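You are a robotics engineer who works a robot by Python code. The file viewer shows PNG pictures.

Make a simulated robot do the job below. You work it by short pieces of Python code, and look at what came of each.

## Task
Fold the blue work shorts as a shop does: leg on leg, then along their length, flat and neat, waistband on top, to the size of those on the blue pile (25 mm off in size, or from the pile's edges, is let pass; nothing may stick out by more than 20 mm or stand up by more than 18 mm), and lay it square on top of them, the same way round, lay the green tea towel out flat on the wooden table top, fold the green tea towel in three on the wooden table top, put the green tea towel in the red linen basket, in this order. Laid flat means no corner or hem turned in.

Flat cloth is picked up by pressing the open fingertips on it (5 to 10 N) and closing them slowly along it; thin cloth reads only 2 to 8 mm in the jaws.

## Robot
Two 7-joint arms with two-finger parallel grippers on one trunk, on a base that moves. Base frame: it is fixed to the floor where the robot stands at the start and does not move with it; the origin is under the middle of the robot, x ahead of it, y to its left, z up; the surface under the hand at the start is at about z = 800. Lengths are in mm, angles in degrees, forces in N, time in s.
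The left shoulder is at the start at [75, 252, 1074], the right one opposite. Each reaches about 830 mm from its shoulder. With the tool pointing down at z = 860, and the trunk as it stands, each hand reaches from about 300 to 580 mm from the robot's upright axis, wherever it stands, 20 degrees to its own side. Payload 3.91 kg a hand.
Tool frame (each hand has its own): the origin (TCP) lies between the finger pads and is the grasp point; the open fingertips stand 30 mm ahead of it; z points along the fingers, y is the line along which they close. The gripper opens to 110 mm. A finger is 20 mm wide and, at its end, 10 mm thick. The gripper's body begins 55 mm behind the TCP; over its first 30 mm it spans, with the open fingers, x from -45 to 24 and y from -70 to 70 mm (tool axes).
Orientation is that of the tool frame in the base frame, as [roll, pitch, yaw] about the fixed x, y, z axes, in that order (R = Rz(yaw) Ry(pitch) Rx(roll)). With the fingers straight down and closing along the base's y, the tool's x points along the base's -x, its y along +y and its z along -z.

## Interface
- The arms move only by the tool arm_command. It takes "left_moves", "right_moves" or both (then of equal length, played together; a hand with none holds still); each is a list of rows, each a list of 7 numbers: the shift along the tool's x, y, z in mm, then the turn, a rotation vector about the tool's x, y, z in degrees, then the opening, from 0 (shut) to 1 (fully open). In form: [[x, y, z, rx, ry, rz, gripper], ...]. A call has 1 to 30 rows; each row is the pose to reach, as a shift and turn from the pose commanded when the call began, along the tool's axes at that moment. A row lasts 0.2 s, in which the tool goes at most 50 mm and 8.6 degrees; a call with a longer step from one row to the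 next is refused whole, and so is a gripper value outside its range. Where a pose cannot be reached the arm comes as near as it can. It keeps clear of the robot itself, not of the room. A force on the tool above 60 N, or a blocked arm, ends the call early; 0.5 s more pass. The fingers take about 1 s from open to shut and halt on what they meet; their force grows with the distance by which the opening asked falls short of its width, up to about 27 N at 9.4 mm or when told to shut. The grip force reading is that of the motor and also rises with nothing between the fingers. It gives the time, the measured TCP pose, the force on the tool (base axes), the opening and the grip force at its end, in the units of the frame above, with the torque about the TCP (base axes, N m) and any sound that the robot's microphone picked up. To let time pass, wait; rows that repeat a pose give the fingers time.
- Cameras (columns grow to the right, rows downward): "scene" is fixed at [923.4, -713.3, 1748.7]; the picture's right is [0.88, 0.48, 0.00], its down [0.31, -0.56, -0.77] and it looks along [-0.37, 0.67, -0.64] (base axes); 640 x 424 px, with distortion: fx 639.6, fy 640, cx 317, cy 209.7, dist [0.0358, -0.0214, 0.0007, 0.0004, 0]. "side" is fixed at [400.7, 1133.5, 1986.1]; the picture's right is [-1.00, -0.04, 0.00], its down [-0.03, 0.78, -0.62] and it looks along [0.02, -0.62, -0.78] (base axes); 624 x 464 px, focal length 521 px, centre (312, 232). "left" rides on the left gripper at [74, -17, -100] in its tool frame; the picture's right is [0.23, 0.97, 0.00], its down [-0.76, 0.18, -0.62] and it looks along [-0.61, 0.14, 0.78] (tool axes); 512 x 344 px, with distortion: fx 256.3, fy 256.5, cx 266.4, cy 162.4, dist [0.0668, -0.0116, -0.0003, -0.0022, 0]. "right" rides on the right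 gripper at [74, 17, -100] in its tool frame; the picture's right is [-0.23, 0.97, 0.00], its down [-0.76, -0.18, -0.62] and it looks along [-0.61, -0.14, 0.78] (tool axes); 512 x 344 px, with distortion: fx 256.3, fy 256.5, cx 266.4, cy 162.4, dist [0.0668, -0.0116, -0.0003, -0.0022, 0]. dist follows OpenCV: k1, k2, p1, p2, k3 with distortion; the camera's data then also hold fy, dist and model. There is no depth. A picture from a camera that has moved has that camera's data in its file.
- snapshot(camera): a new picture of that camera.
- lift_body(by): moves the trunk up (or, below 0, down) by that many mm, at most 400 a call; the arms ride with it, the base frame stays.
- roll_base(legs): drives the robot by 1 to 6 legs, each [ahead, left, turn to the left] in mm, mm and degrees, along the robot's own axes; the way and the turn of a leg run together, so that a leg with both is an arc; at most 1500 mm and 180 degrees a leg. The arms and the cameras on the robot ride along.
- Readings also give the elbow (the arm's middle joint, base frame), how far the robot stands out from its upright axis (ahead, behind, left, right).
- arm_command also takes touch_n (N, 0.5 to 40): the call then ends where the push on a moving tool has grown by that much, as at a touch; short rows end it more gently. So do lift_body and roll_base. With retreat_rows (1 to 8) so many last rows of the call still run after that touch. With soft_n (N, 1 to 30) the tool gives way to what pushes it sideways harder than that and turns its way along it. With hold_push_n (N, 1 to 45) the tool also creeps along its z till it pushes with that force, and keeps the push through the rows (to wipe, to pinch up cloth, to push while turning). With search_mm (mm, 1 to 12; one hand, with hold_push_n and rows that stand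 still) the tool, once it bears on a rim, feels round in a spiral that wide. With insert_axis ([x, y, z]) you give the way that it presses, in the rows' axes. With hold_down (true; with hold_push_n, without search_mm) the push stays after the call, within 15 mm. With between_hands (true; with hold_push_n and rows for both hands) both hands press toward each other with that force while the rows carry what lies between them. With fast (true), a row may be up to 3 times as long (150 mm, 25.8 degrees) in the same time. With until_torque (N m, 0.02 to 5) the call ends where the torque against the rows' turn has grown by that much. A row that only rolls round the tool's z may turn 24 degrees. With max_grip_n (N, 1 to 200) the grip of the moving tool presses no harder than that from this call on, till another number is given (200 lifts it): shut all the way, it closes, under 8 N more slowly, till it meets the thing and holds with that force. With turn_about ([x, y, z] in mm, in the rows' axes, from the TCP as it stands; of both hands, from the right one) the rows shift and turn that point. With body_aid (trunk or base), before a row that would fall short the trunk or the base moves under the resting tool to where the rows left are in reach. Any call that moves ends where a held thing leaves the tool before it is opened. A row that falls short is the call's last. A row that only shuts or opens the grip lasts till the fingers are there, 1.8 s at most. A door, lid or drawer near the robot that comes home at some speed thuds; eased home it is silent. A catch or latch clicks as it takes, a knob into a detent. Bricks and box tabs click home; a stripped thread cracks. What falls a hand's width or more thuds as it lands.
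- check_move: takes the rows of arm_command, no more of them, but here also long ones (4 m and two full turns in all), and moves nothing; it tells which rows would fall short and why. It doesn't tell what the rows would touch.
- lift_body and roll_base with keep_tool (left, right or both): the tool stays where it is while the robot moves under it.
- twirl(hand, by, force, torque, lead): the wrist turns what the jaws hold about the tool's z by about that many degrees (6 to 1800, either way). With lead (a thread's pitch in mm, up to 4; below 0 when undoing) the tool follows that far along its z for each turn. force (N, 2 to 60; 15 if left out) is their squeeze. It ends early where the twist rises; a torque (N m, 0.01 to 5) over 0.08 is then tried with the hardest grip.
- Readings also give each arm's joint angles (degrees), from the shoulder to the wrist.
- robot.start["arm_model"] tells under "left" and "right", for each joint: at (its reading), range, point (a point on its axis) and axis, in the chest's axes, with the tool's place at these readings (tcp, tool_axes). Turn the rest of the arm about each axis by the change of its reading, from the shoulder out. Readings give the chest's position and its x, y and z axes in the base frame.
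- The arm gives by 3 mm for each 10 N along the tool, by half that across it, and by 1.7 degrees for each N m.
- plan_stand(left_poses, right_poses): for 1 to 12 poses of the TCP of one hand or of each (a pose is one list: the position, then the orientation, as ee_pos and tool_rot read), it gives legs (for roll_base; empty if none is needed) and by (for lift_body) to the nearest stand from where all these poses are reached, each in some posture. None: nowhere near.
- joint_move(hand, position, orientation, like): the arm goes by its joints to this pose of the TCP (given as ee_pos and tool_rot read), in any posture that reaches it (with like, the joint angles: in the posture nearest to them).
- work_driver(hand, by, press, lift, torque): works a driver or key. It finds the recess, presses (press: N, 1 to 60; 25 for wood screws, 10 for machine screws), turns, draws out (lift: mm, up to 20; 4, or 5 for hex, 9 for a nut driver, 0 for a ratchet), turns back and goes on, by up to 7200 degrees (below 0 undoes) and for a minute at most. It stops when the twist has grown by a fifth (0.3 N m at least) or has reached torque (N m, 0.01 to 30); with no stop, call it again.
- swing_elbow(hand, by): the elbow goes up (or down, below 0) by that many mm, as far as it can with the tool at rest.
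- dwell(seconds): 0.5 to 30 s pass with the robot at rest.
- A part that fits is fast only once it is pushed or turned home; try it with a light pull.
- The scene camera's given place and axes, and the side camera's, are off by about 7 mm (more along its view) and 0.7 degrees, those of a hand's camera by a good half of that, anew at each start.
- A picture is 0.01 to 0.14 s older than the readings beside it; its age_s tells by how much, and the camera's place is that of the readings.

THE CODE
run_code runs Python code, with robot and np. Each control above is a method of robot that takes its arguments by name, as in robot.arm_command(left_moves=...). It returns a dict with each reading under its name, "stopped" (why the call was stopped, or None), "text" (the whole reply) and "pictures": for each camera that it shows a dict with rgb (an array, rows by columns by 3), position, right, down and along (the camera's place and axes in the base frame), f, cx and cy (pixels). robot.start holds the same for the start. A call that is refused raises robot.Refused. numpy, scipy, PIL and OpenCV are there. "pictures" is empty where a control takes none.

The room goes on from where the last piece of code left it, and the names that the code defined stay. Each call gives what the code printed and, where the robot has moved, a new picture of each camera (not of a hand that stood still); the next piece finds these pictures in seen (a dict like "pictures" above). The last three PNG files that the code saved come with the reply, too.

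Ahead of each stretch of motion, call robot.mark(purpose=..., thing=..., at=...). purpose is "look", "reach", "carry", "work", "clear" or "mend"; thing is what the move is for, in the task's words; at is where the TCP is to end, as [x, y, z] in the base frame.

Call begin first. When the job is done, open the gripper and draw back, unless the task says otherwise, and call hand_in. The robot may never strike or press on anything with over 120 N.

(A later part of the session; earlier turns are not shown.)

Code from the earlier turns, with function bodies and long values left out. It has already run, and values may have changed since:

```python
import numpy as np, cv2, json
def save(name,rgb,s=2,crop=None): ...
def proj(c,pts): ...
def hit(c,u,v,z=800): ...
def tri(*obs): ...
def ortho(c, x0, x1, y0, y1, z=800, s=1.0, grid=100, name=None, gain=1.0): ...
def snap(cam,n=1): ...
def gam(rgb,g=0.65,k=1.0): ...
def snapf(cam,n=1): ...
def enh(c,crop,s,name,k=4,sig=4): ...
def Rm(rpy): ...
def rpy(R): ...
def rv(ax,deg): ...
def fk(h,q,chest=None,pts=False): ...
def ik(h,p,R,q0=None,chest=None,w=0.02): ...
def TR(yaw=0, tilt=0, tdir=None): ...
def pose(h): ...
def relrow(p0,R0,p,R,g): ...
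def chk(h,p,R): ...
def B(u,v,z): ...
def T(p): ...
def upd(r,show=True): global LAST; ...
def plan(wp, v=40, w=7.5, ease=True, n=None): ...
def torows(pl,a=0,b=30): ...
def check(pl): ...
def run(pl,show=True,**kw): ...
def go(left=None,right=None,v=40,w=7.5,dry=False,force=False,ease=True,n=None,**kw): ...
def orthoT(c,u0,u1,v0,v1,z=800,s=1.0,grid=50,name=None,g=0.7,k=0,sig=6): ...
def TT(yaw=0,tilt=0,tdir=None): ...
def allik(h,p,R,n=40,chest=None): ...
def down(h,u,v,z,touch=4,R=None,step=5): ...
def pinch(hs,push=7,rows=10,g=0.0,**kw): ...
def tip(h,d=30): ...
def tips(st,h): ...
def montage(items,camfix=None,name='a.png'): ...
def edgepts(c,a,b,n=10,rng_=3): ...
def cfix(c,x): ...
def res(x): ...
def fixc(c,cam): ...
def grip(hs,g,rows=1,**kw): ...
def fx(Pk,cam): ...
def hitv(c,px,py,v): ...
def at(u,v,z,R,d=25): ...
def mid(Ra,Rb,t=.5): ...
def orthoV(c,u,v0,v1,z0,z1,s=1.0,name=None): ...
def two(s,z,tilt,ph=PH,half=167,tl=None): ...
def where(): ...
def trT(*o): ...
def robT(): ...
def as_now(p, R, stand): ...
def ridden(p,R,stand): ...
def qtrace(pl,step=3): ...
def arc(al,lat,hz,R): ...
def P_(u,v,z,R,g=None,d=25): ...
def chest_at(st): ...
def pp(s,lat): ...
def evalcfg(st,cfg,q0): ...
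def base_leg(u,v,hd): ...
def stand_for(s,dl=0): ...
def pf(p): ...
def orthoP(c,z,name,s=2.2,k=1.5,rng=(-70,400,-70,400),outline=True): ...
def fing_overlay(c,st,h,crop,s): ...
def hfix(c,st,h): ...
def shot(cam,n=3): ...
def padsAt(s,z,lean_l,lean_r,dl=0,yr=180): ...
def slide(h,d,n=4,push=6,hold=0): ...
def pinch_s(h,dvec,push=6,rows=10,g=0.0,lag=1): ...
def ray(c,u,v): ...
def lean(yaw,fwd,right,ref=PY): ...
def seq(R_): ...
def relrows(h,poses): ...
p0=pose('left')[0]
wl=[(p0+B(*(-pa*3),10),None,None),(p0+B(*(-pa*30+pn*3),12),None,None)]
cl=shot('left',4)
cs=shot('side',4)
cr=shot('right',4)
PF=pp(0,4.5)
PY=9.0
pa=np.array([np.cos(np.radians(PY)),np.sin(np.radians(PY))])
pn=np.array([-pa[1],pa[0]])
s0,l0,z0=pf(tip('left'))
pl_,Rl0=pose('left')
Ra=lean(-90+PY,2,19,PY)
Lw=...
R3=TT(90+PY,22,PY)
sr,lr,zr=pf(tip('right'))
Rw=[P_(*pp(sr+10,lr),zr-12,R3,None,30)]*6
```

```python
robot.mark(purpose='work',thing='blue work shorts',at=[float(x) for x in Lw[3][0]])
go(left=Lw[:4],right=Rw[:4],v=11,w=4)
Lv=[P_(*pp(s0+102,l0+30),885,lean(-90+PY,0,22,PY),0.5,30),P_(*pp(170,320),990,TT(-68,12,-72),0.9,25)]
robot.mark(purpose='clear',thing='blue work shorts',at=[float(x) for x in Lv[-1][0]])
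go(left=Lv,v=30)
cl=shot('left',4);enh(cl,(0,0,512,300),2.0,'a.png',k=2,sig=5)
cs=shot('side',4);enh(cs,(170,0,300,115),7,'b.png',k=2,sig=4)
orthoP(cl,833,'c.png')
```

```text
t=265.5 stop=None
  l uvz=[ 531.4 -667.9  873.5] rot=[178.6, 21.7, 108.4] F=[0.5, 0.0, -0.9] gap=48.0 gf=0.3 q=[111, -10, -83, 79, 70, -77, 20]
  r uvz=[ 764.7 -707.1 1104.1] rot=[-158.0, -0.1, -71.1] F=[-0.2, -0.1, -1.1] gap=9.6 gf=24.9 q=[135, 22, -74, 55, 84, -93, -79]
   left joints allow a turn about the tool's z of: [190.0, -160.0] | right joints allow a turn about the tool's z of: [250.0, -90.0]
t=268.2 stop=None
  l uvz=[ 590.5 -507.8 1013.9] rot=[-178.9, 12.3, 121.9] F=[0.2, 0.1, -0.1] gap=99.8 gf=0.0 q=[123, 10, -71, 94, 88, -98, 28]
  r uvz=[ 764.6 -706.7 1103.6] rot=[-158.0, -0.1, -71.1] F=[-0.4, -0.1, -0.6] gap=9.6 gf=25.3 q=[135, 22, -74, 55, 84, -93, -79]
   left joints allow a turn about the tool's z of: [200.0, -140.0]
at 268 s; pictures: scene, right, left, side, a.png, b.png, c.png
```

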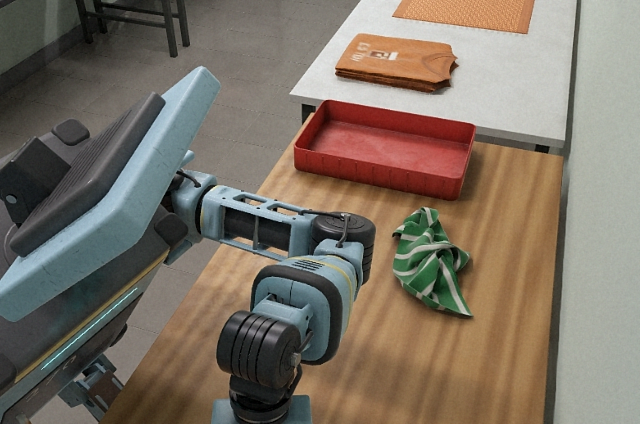

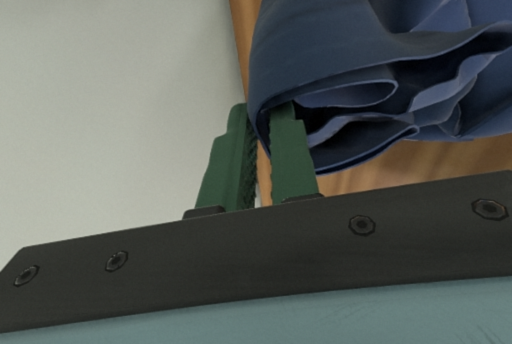

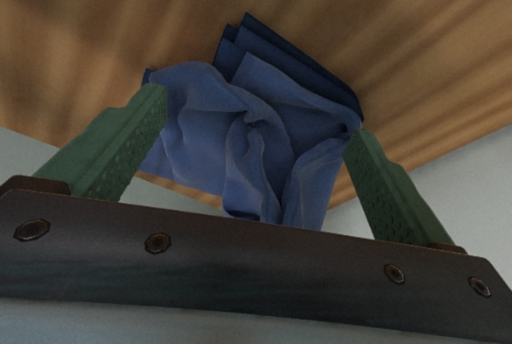

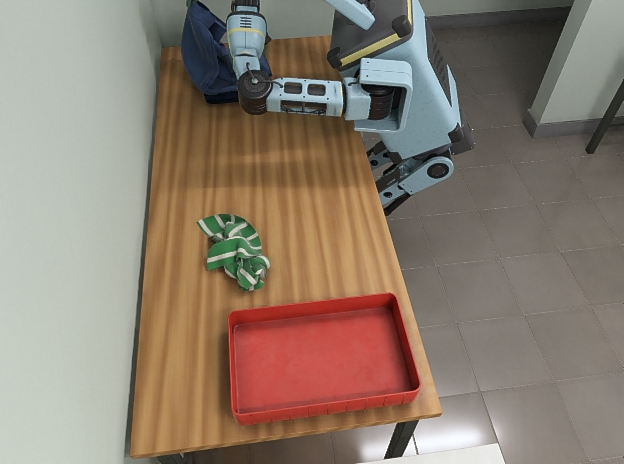

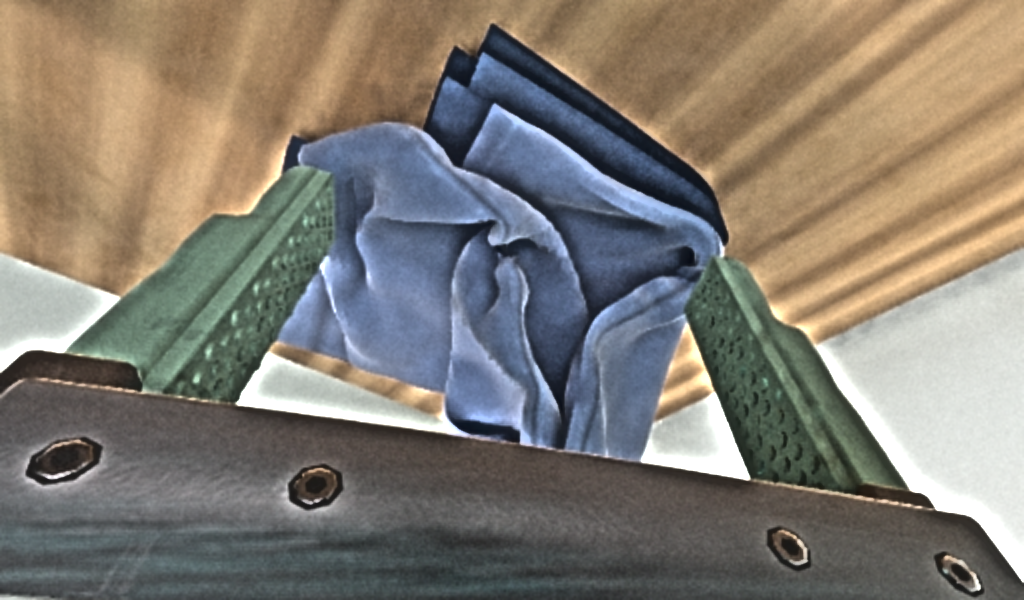

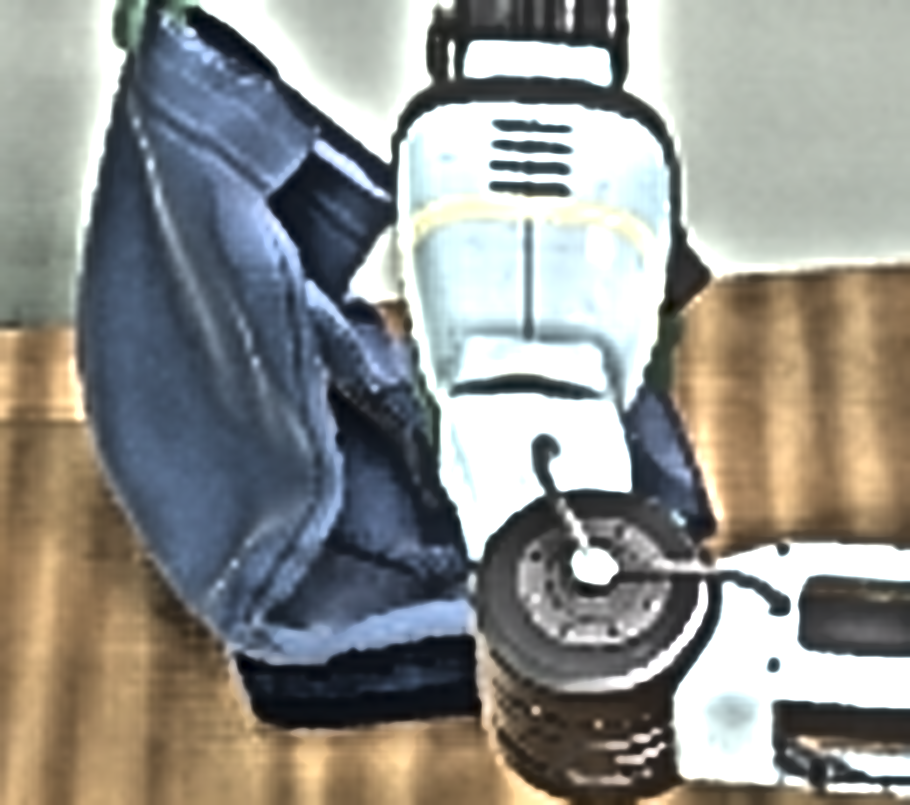

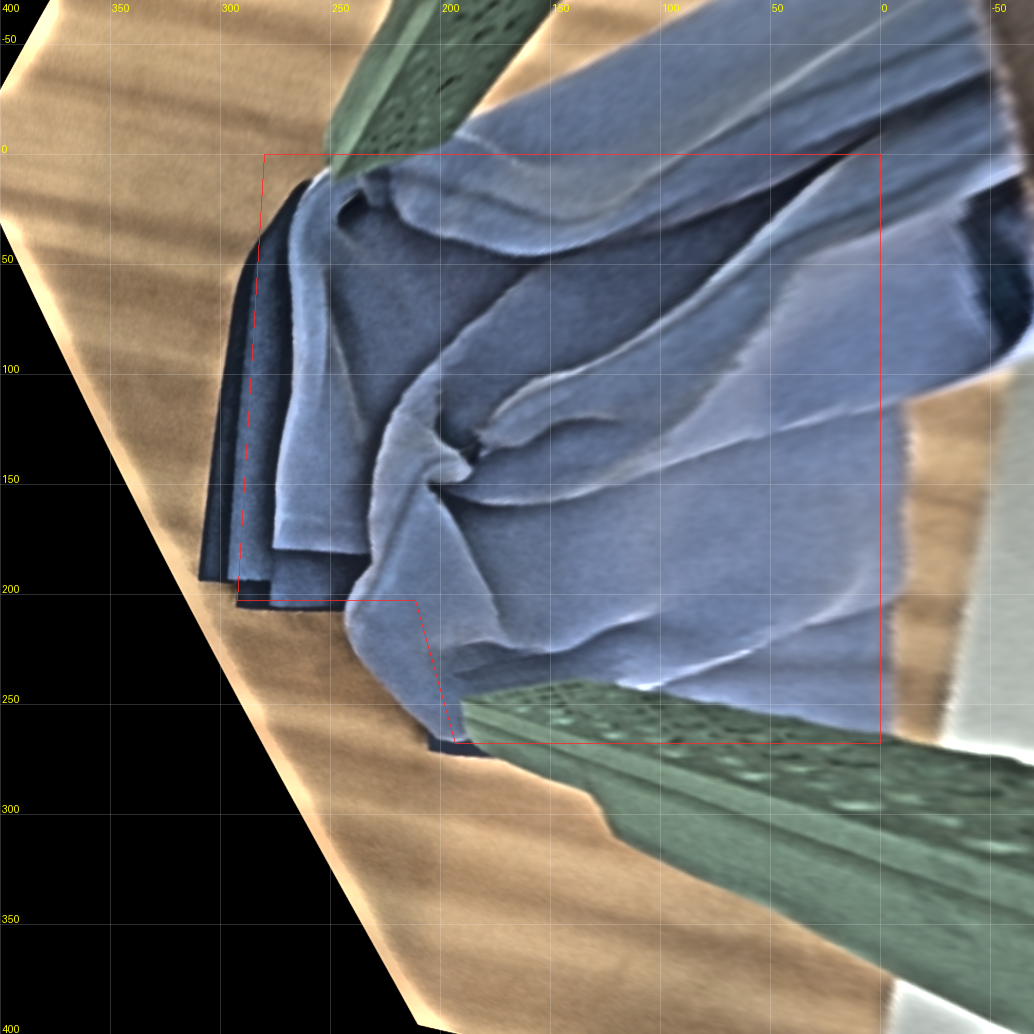

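```python
cl=shot('left',8);cr=shot('right',6)
enh(cl,(120,20,380,240),4.2,'a.png',k=2.5,sig=6)
enh(cr,(230,0,512,200),3.6,'b.png',k=2.5,sig=6)
```

```text
at 268 s; pictures: a.png, b.png
```

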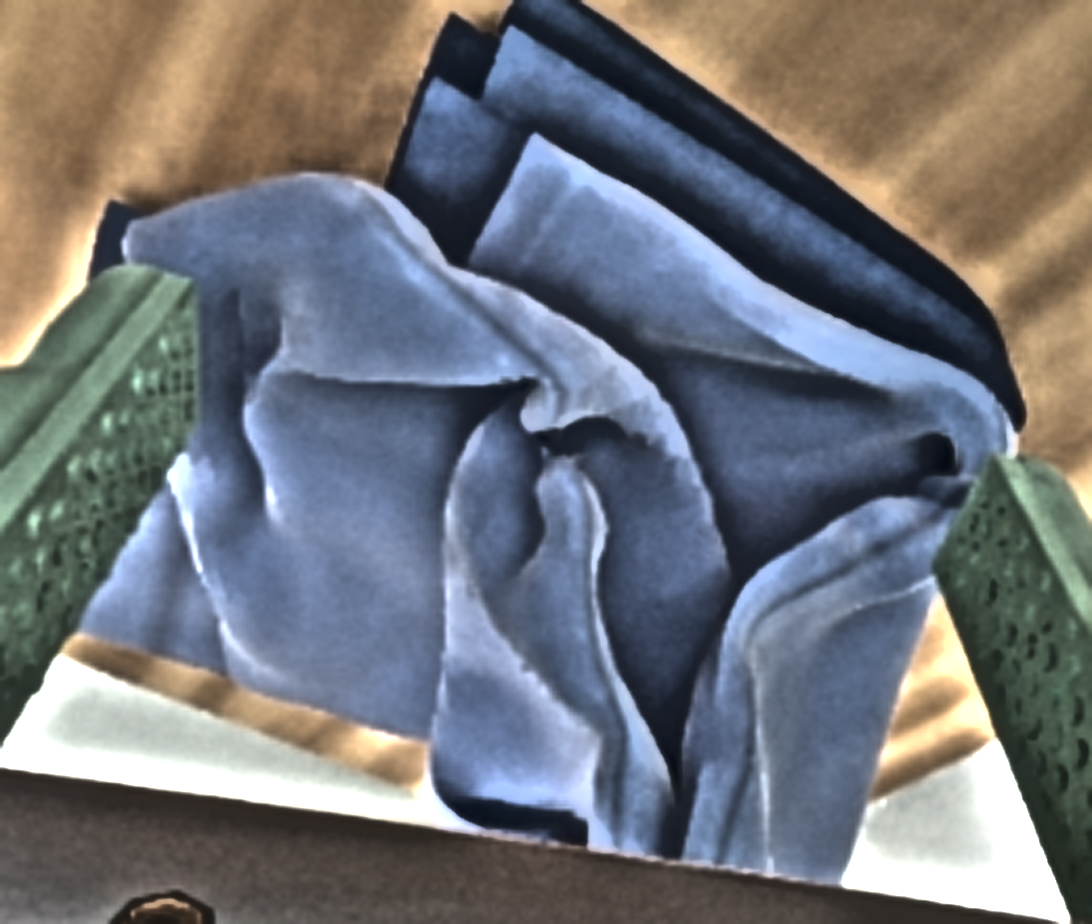

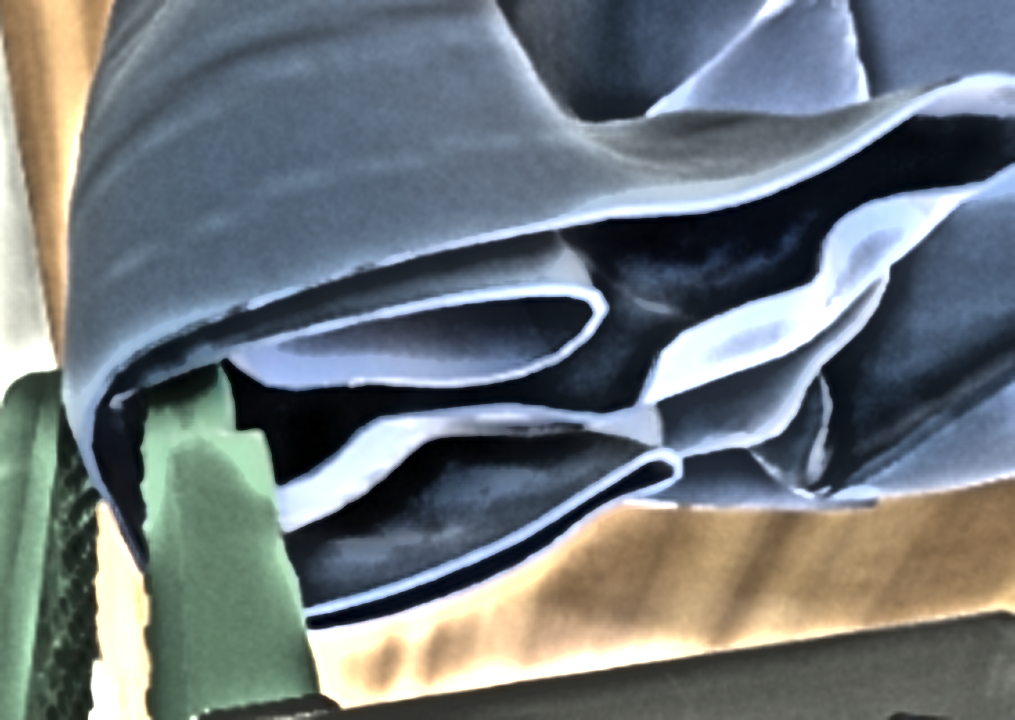

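```python
Le=[(125,240),(200,200),(290,175),(350,178),(390,205),(445,265),(560,315),(660,390),(715,510)]
Le=[(120+x/4.2,20+y/4.2) for x,y in Le]
Re=[(880,492),(940,483),(1010,462)];Re=[(230+x/3.6,y/3.6) for x,y in Re]
for z in (835,845,855,865):
    print(z,'L',[tuple(pf(hit(cl,*p,z))[:2].astype(int).tolist()) for p in Le])
    print(z,'R',[tuple(pf(hit(cr,*p,z))[:2].astype(int).tolist()) for p in Re])
print(pf(cl['position']),pf(cr['position']))
kl=(120+540/4.2,20+410/4.2)
for kr in [(230+822/3.6,492/3.6),(230+820/3.6,380/3.6)]:
    p,e=tri((cl,*kl),(cr,*kr));print(pf(p),e)
```

```text
835 L [(266, 196), (249, 218), (230, 237), (216, 243), (205, 241), (186, 231), (152, 232), (115, 222), (75, 185)]
835 R [(180, 281), (195, 277), (211, 268)]
845 L [(263, 204), (247, 226), (229, 244), (215, 250), (205, 248), (187, 238), (154, 239), (118, 229), (80, 194)]
845 R [(178, 274), (192, 270), (207, 261)]
855 L [(261, 213), (246, 233), (228, 250), (215, 257), (205, 254), (188, 245), (156, 246), (122, 236), (85, 203)]
855 R [(175, 267), (189, 263), (204, 255)]
865 L [(258, 221), (244, 241), (227, 257), (214, 263), (204, 261), (188, 252), (158, 253), (125, 244), (90, 212)]
865 R [(172, 260), (186, 256), (200, 248)]
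[ 203.  412. 1091.] [  83.   36. 1187.]
[154. 243. 889.] [2.5, 2.5]
[149. 219. 862.] [0.5, 0.5]
at 268 s; pictures: none, as the robot has not moved
```

```python
Rg=TT(-122,45,-32)
E=np.array([243,236.]);nrm=np.array([.75,.66])
Lw=[P_(*pp(*(E+nrm*45)),900,Rg,0.5,30),P_(*pp(*(E+nrm*14)),860,Rg,0.45,30)]
Rf=TT(-160,42,-70)
full=Lw+[P_(*pp(*(E-nrm*15)),848,Rg,0.45,30),P_(*pp(215,235),905,mid(Rg,Rf),0,30),P_(*pp(180,258),895,Rf,0,30),P_(*pp(180,250),847,Rf,0,30)]
pl=go(left=full,v=25,dry=True);qtrace(pl)
```

```text
rows 22 CHECK: every row is in reach
l 0 [124.  10. -71.  96.  88. -98.  29.] 0.0 0.0 elb [ 586. -180. 1096.]
l 3 [126.   5. -76. 108.  79. -98.  30.] 0.0 0.0 elb [ 580. -209. 1108.]
l 6 [128.  -1. -85. 114.  67. -96.  25.] 0.0 0.0 elb [ 570. -243. 1116.]
l 9 [130.  -6. -97. 117.  51. -91.  19.] 0.0 0.0 elb [ 559. -269. 1118.]
l 12 [ 125.   -7. -104.  108.   44.  -83.   15.] 0.0 0.0 elb [ 559. -275. 1090.]
l 15 [ 131.    3. -101.  111.   50.  -69.   -4.] 0.0 0.0 elb [ 575. -223. 1124.]
l 18 [ 132.   16. -104.  110.   63.  -46.  -38.] 0.0 0.0 elb [ 586. -142. 1126.]
l 21 [ 126.   15. -106.  107.   56.  -43.  -37.] 0.0 0.0 elb [ 589. -153. 1093.]
at 268 s; pictures: scene, side
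```

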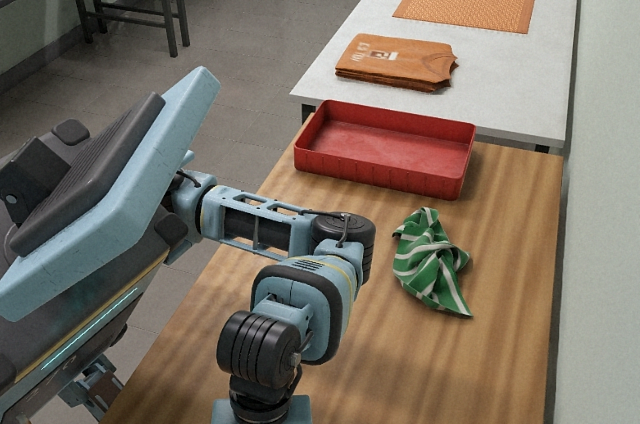

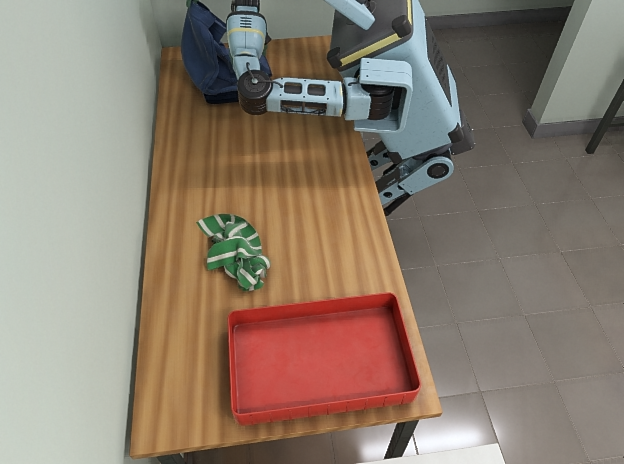

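```python
robot.mark(purpose='mend',thing='blue work shorts',at=[float(x) for x in Lw[-1][0]])
cl0=cl
go(left=Lw,v=28)
print(pf(tip('left')))
cl=shot('left',5);enh(cl,(0,0,512,300),2.1,'a.png',k=2,sig=5)
orthoP(cl,850,'c.png',s=3,rng=(50,350,30,360))
```

```text
t=271.5 stop=None
  l uvz=[ 504.4 -590.8  880.5] rot=[135.2, 0.0, 68.0] F=[0.0, 0.7, -1.5] gap=48.7 gf=0.0 q=[126, -7, -103, 111, 45, -86, 16]
  r uvz=[ 764.7 -706.7 1103.8] rot=[-158.0, -0.1, -71.1] F=[-0.4, 0.3, -0.7] gap=9.6 gf=24.9 q=[135, 22, -74, 55, 84, -93, -79]
   left joints allow a turn about the tool's z of: [50.0, -220.0]
[253. 245. 859.]
at 272 s; pictures: scene, left, side, a.png, c.png
```

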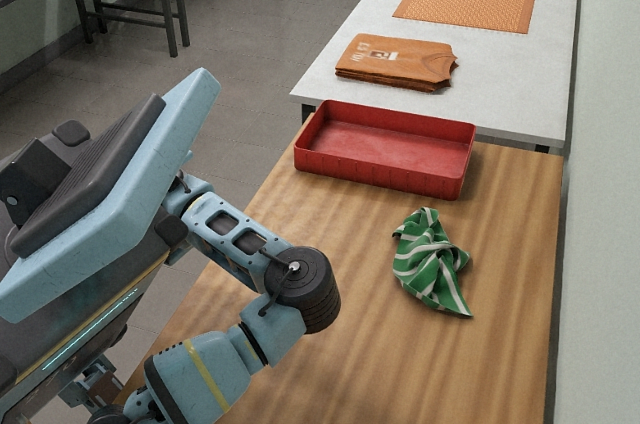

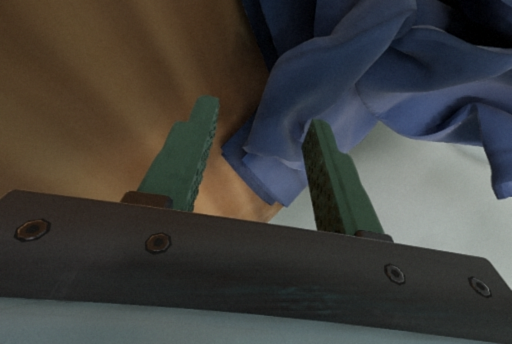

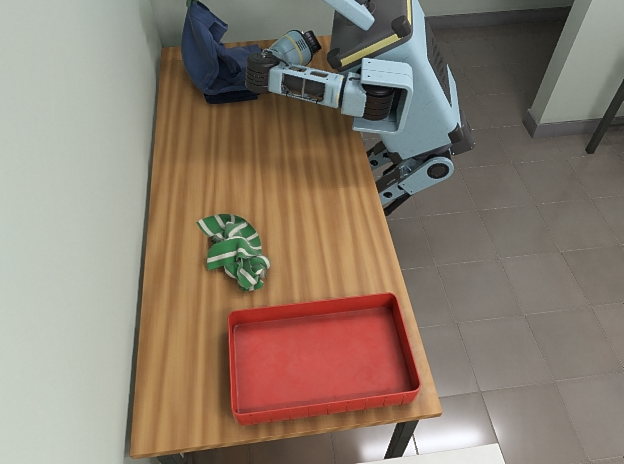

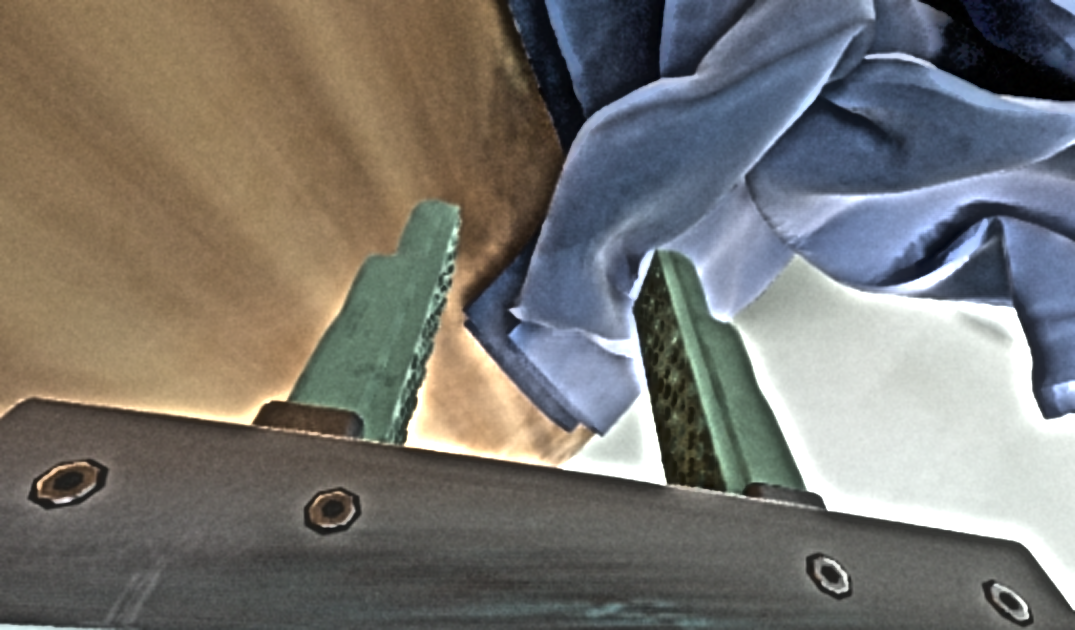

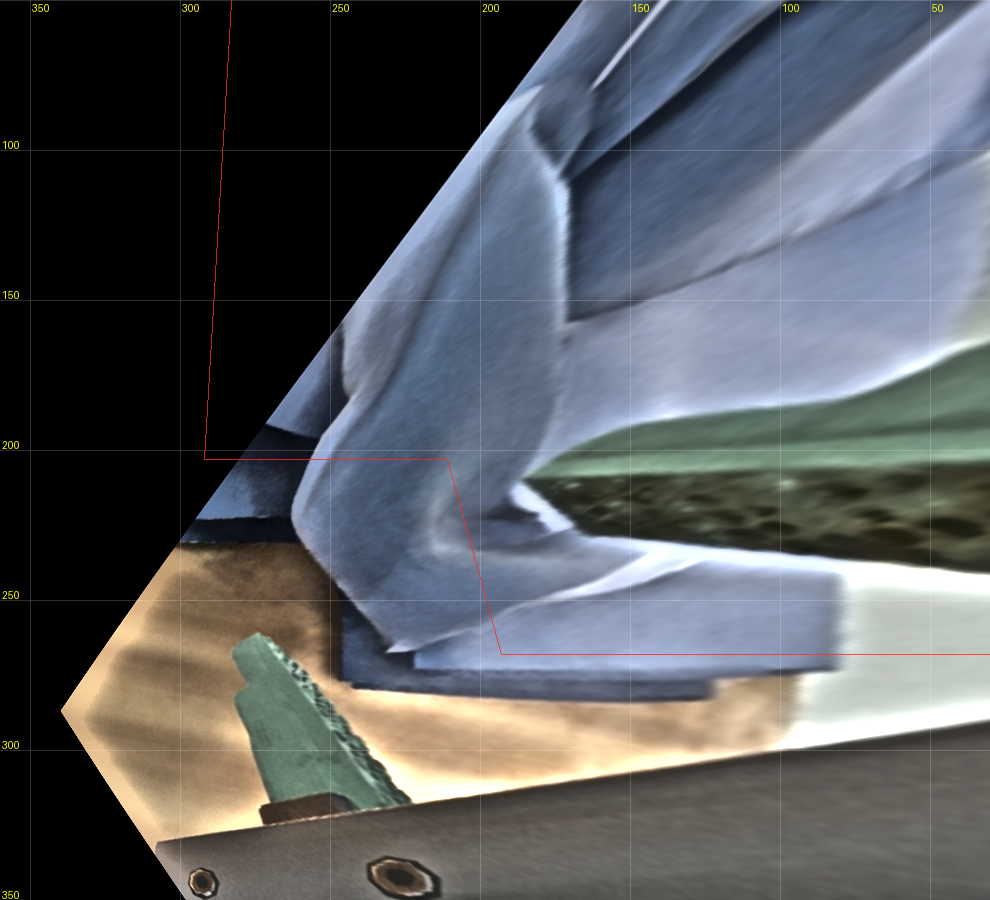

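```python
for a,b in [((149.8,77.1),(243.8,148.6)),((193.8,61),(276,59.5)),((226,83),(332,35.5))]:
    p,e=tri((cl0,*a),(cl,*b));print(pf(p),e)
for z in (835,840,845,850):
    print(z,'0',[tuple(pf(hit(cl0,*p,z))[:2].astype(int).tolist()) for p in Le[:5]])
    print(z,'1',[tuple(pf(hit(cl,x/2.1,y/2.1,z))[:2].astype(int).tolist()) for x,y in [(512,312),(530,260),(550,200),(570,145),(600,105)]])
```

```text
[265. 192. 828.] [2.1, 2.1]
[222. 252. 846.] [4.7, 4.7]
[187. 247. 855.] [1.3, 1.3]
835 0 [(266, 196), (249, 218), (230, 237), (216, 243), (205, 241)]
835 1 [(265, 205), (249, 219), (233, 233), (220, 243), (206, 246)]
840 0 [(264, 200), (248, 222), (229, 240), (216, 247), (205, 244)]
840 1 [(266, 213), (251, 226), (236, 239), (223, 249), (210, 251)]
845 0 [(263, 204), (247, 226), (229, 244), (215, 250), (205, 248)]
845 1 [(266, 221), (252, 233), (238, 245), (226, 255), (213, 257)]
850 0 [(262, 208), (247, 229), (228, 247), (215, 253), (205, 251)]
850 1 [(267, 228), (254, 240), (240, 252), (229, 261), (217, 263)]
at 272 s; pictures: none, as the robot has not moved
```

```python
Lw=[P_(*pp(243,240),845,Rg,0.45,30),P_(*pp(217,216),843.5,Rg,0.45,30)]
robot.mark(purpose='mend',thing='blue work shorts',at=[float(x) for x in Lw[-1][0]])
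go(left=Lw,v=10,touch_n=5)
print(pf(tip('left')))
grip('left',0.0,rows=4)
cl=shot('left',4);enh(cl,(60,0,460,260),2.6,'a.png',k=2,sig=5)
```

```text
t=274.2 stop=None
  l uvz=[ 542.9 -612.3  866. ] rot=[135.4, 0.0, 67.6] F=[-3.0, 2.9, -0.4] gap=49.0 gf=0.5 q=[125, -7, -105, 102, 44, -78, 11]
  r uvz=[ 764.1 -706.4 1103.9] rot=[-158.0, -0.1, -71.1] F=[-0.1, 0.4, -0.6] gap=9.6 gf=25.5 q=[135, 22, -74, 55, 84, -93, -79]
   left joints allow a turn about the tool's z of: [50.0, -220.0]
[219. 217. 845.]
t=280.6 stop=None
  l uvz=[ 544.1 -612.7  865.3] rot=[134.9, -0.1, 67.6] F=[-0.1, 0.9, -1.6] gap=3.1 gf=7.2 q=[125, -7, -105, 102, 44, -79, 11]
  r uvz=[ 764.6 -706.7 1103.8] rot=[-158.0, -0.1, -71.1] F=[-0.4, 0.3, -0.7] gap=9.6 gf=24.6 q=[135, 22, -74, 55, 84, -93, -79]
   left joints allow a turn about the tool's z of: [50.0, -220.0]
at 281 s; pictures: scene, left, side, a.png
```

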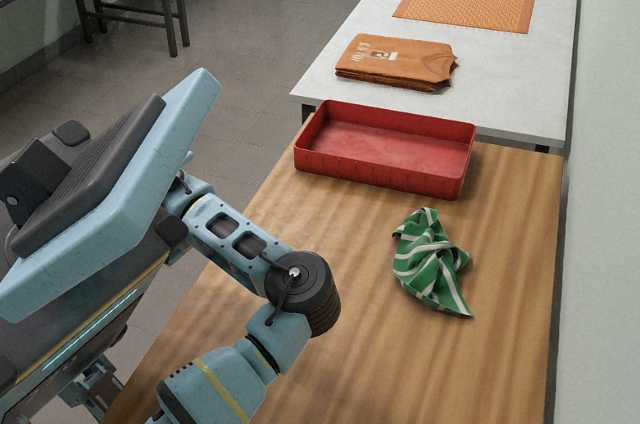

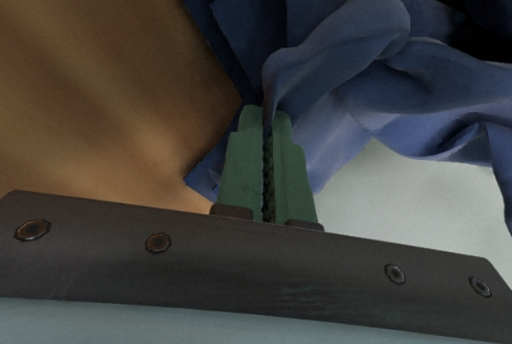

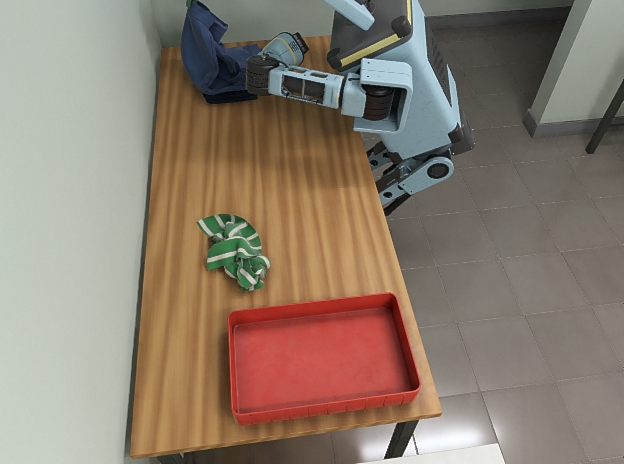

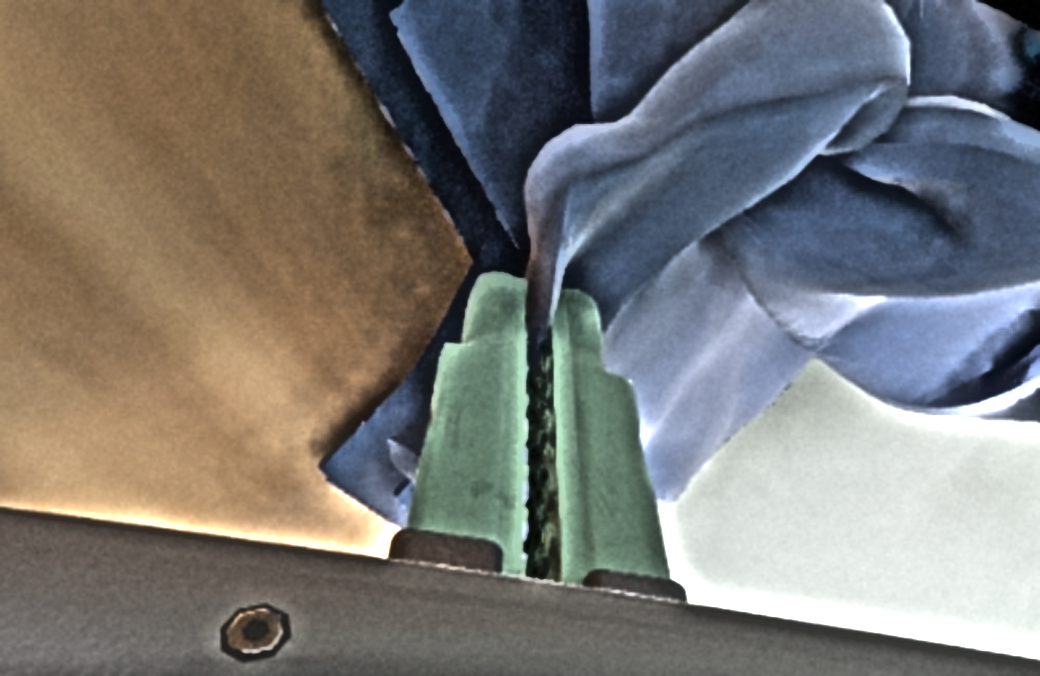

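```python
Rf=TT(-165,42,-75)
Lw=[P_(*pp(208,226),895,mid(Rg,Rf,.35),0,30),P_(*pp(178,250),895,mid(Rg,Rf,.85),0,30),P_(*pp(166,256),872,Rf,0,30)]
robot.mark(purpose='mend',thing='blue work shorts',at=[float(x) for x in Lw[-1][0]])
go(left=Lw,v=14,w=5)
print(pf(tip('left')))
cl=shot('left',4);enh(cl,(0,0,512,300),2.1,'a.png',k=2,sig=5)
cs=shot('side',4);enh(cs,(170,0,300,115),7,'b.png',k=2,sig=4)
cr=shot('right',4);enh(cr,(230,0,512,200),3.6,'c.png',k=2.5,sig=6)
```

```text
t=283.5 stop=None
  l uvz=[ 601.5 -557.9  894.1] rot=[138.0, 0.0, 24.5] F=[-0.1, -0.2, -1.7] gap=3.1 gf=6.7 q=[131, 17, -107, 106, 68, -38, -50]
  r uvz=[ 764.6 -706.7 1104.2] rot=[-158.0, -0.1, -71.1] F=[-0.3, -0.1, -0.9] gap=9.6 gf=25.3 q=[135, 22, -74, 55, 84, -93, -79]
   left joints allow a turn about the tool's z of: [270.0, -280.0]
[166. 256. 872.]
at 284 s; pictures: scene, left, side, a.png, b.png, c.png
```

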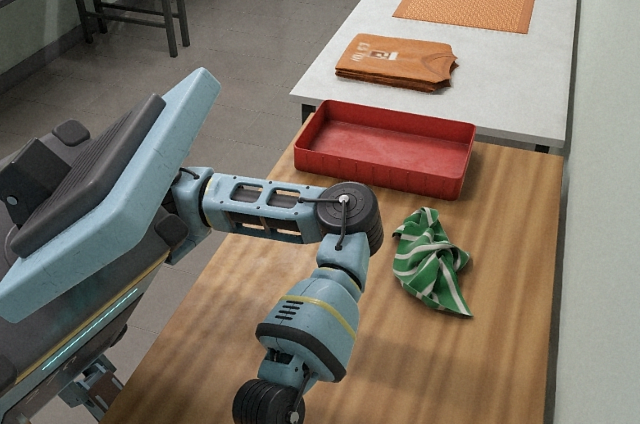

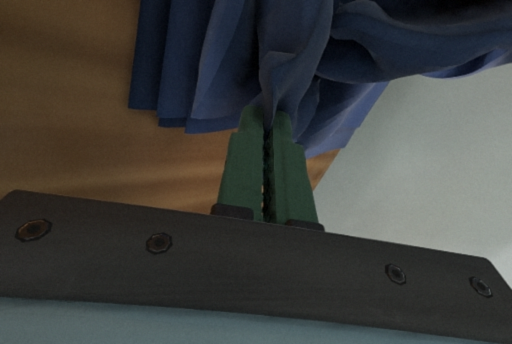

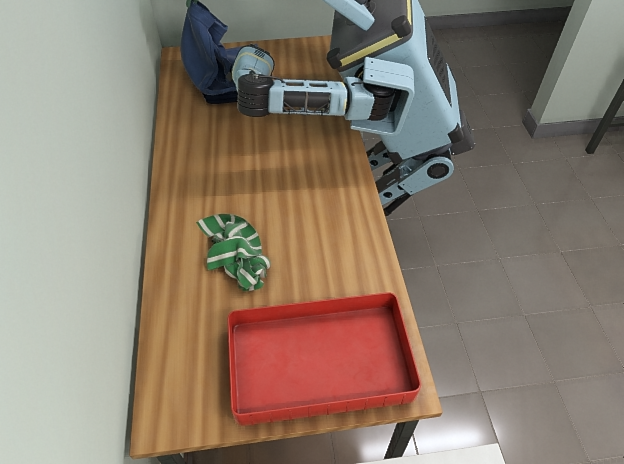

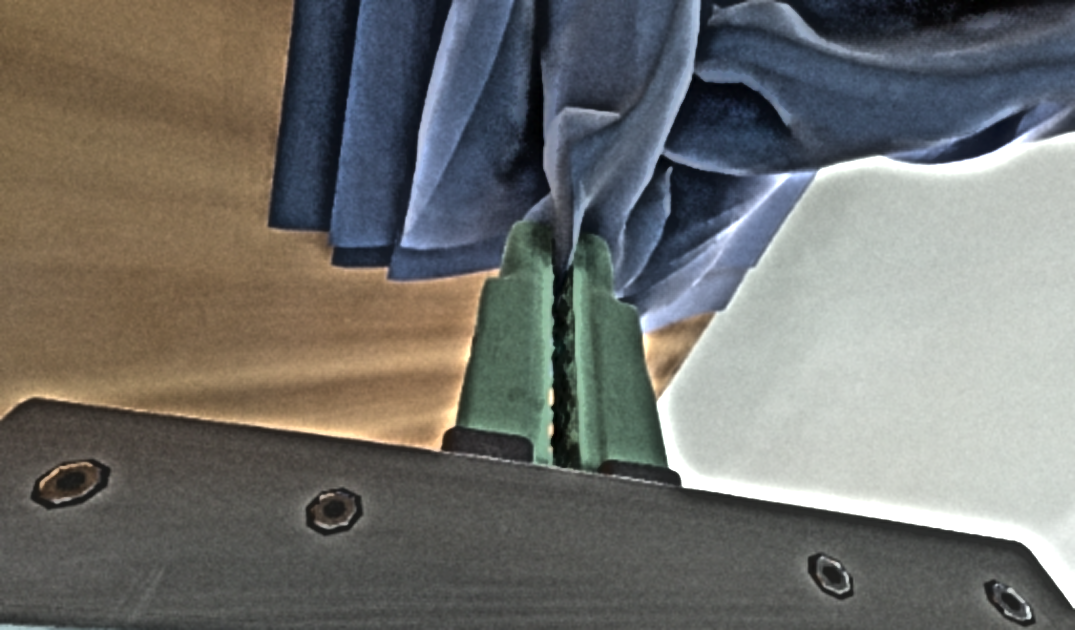

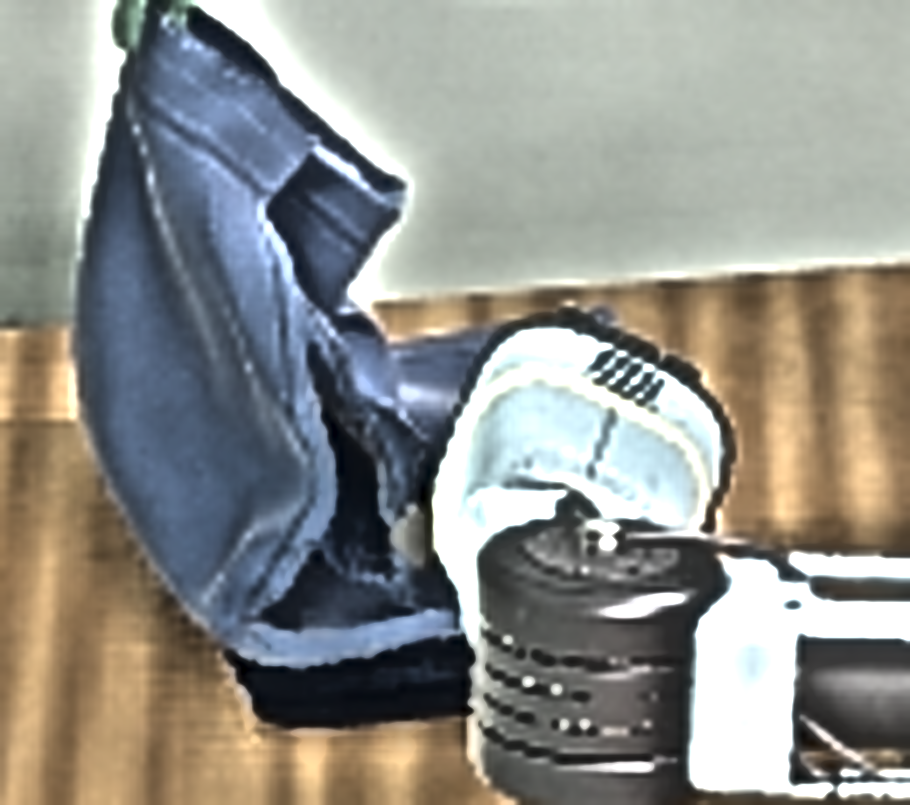

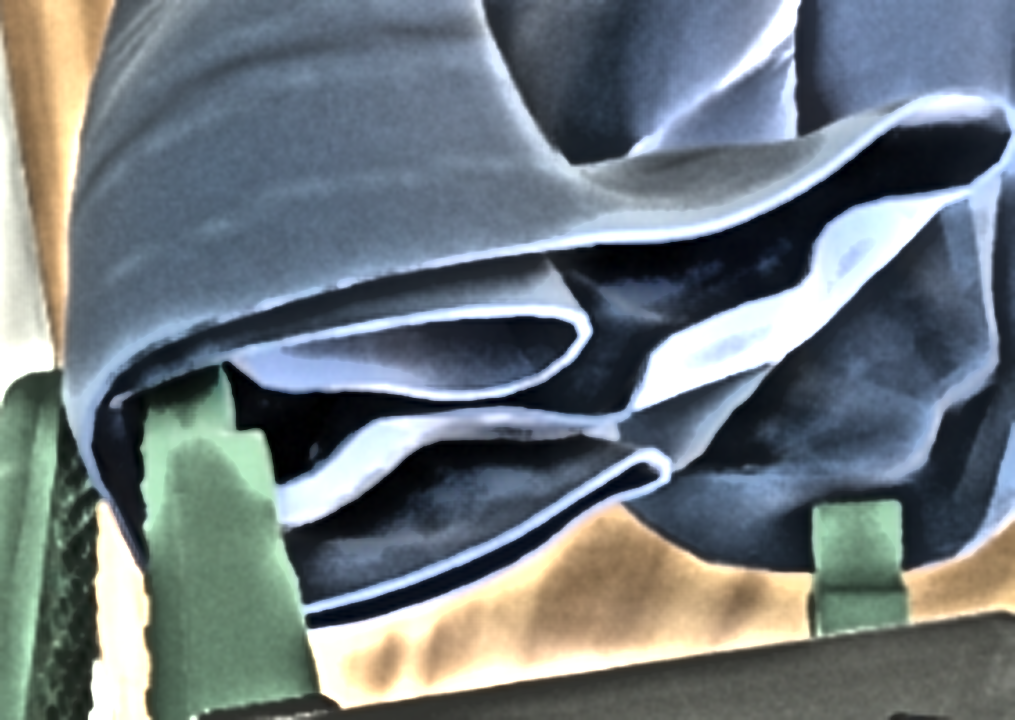

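```python
orthoP(cr,855,'b.png',s=2.6,rng=(0,320,-20,340))
orthoP(cl,832,'c.png',s=2.6,rng=(0,320,-20,340))
enh(cl,(170,0,420,180),4.2,'a.png',k=2.5,sig=6)
```

```text
at 284 s; pictures: b.png, c.png, a.png
```

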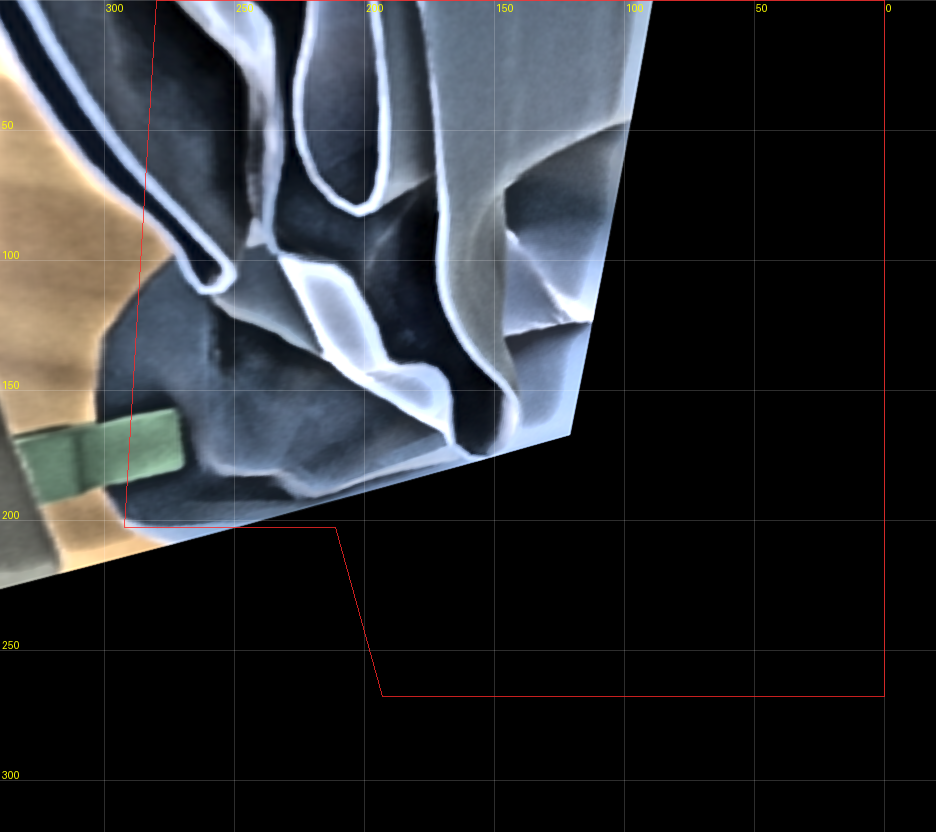

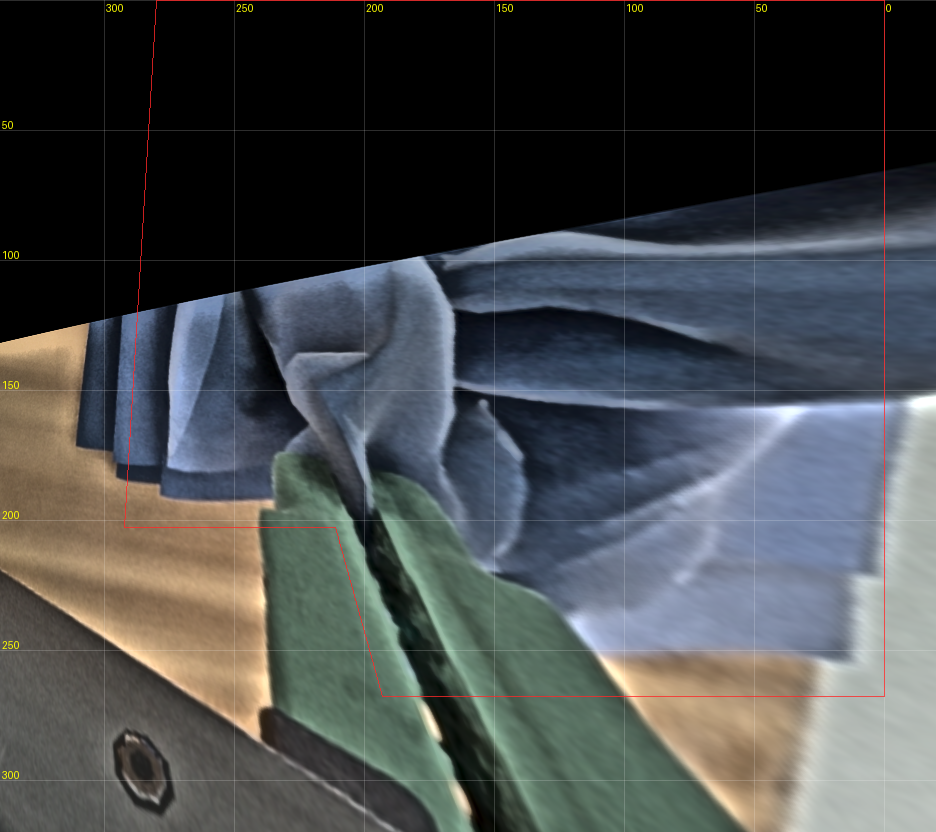

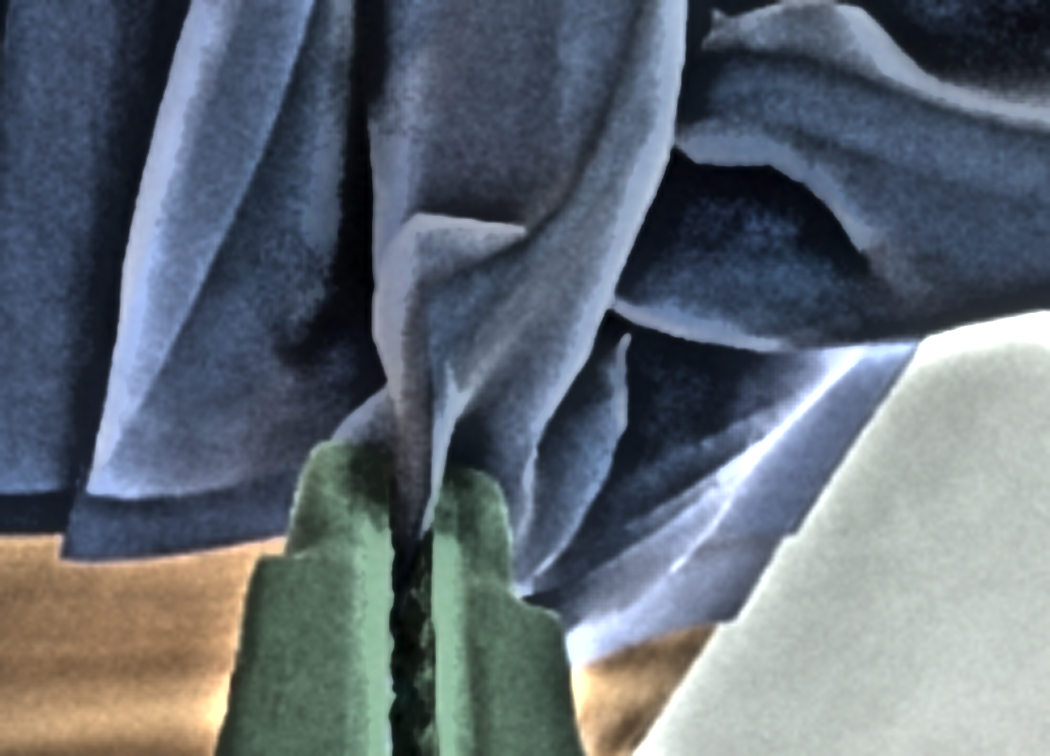

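```python
R4=TT(90+PY,38,PY)
Rw=[P_(*pp(-38,100),1100,R4,None,30)]
Lw=[P_(*pp(164,254),852,Rf,0,30)]
pl=go(left=Lw,right=Rw,v=10,w=3,dry=True);qtrace(pl)
cs=shot('side',6);orthoP(cs,803,'a.png',s=2.2,k=1.0)
```

```text
rows 7 CHECK: every row is in reach
l 0 [ 131.   17. -107.  106.   68.  -38.  -50.] 0.0 0.0 elb [ 588. -138. 1116.]
l 3 [ 129.   17. -107.  105.   66.  -37.  -49.] 0.0 0.0 elb [ 589. -140. 1109.]
l 6 [ 128.   17. -108.  105.   65.  -37.  -49.] 0.0 0.0 elb [ 589. -141. 1103.]
r 0 [135.  22. -74.  55.  83. -92. -79.] 0.0 0.0 elb [ 422. -792. 1154.]
r 3 [134.  22. -73.  55.  81. -84. -79.] 0.0 0.0 elb [ 424. -791. 1151.]
r 6 [133.  22. -72.  54.  79. -77. -79.] 0.0 0.0 elb [ 426. -790. 1148.]
at 284 s; pictures: scene, side, a.png
```

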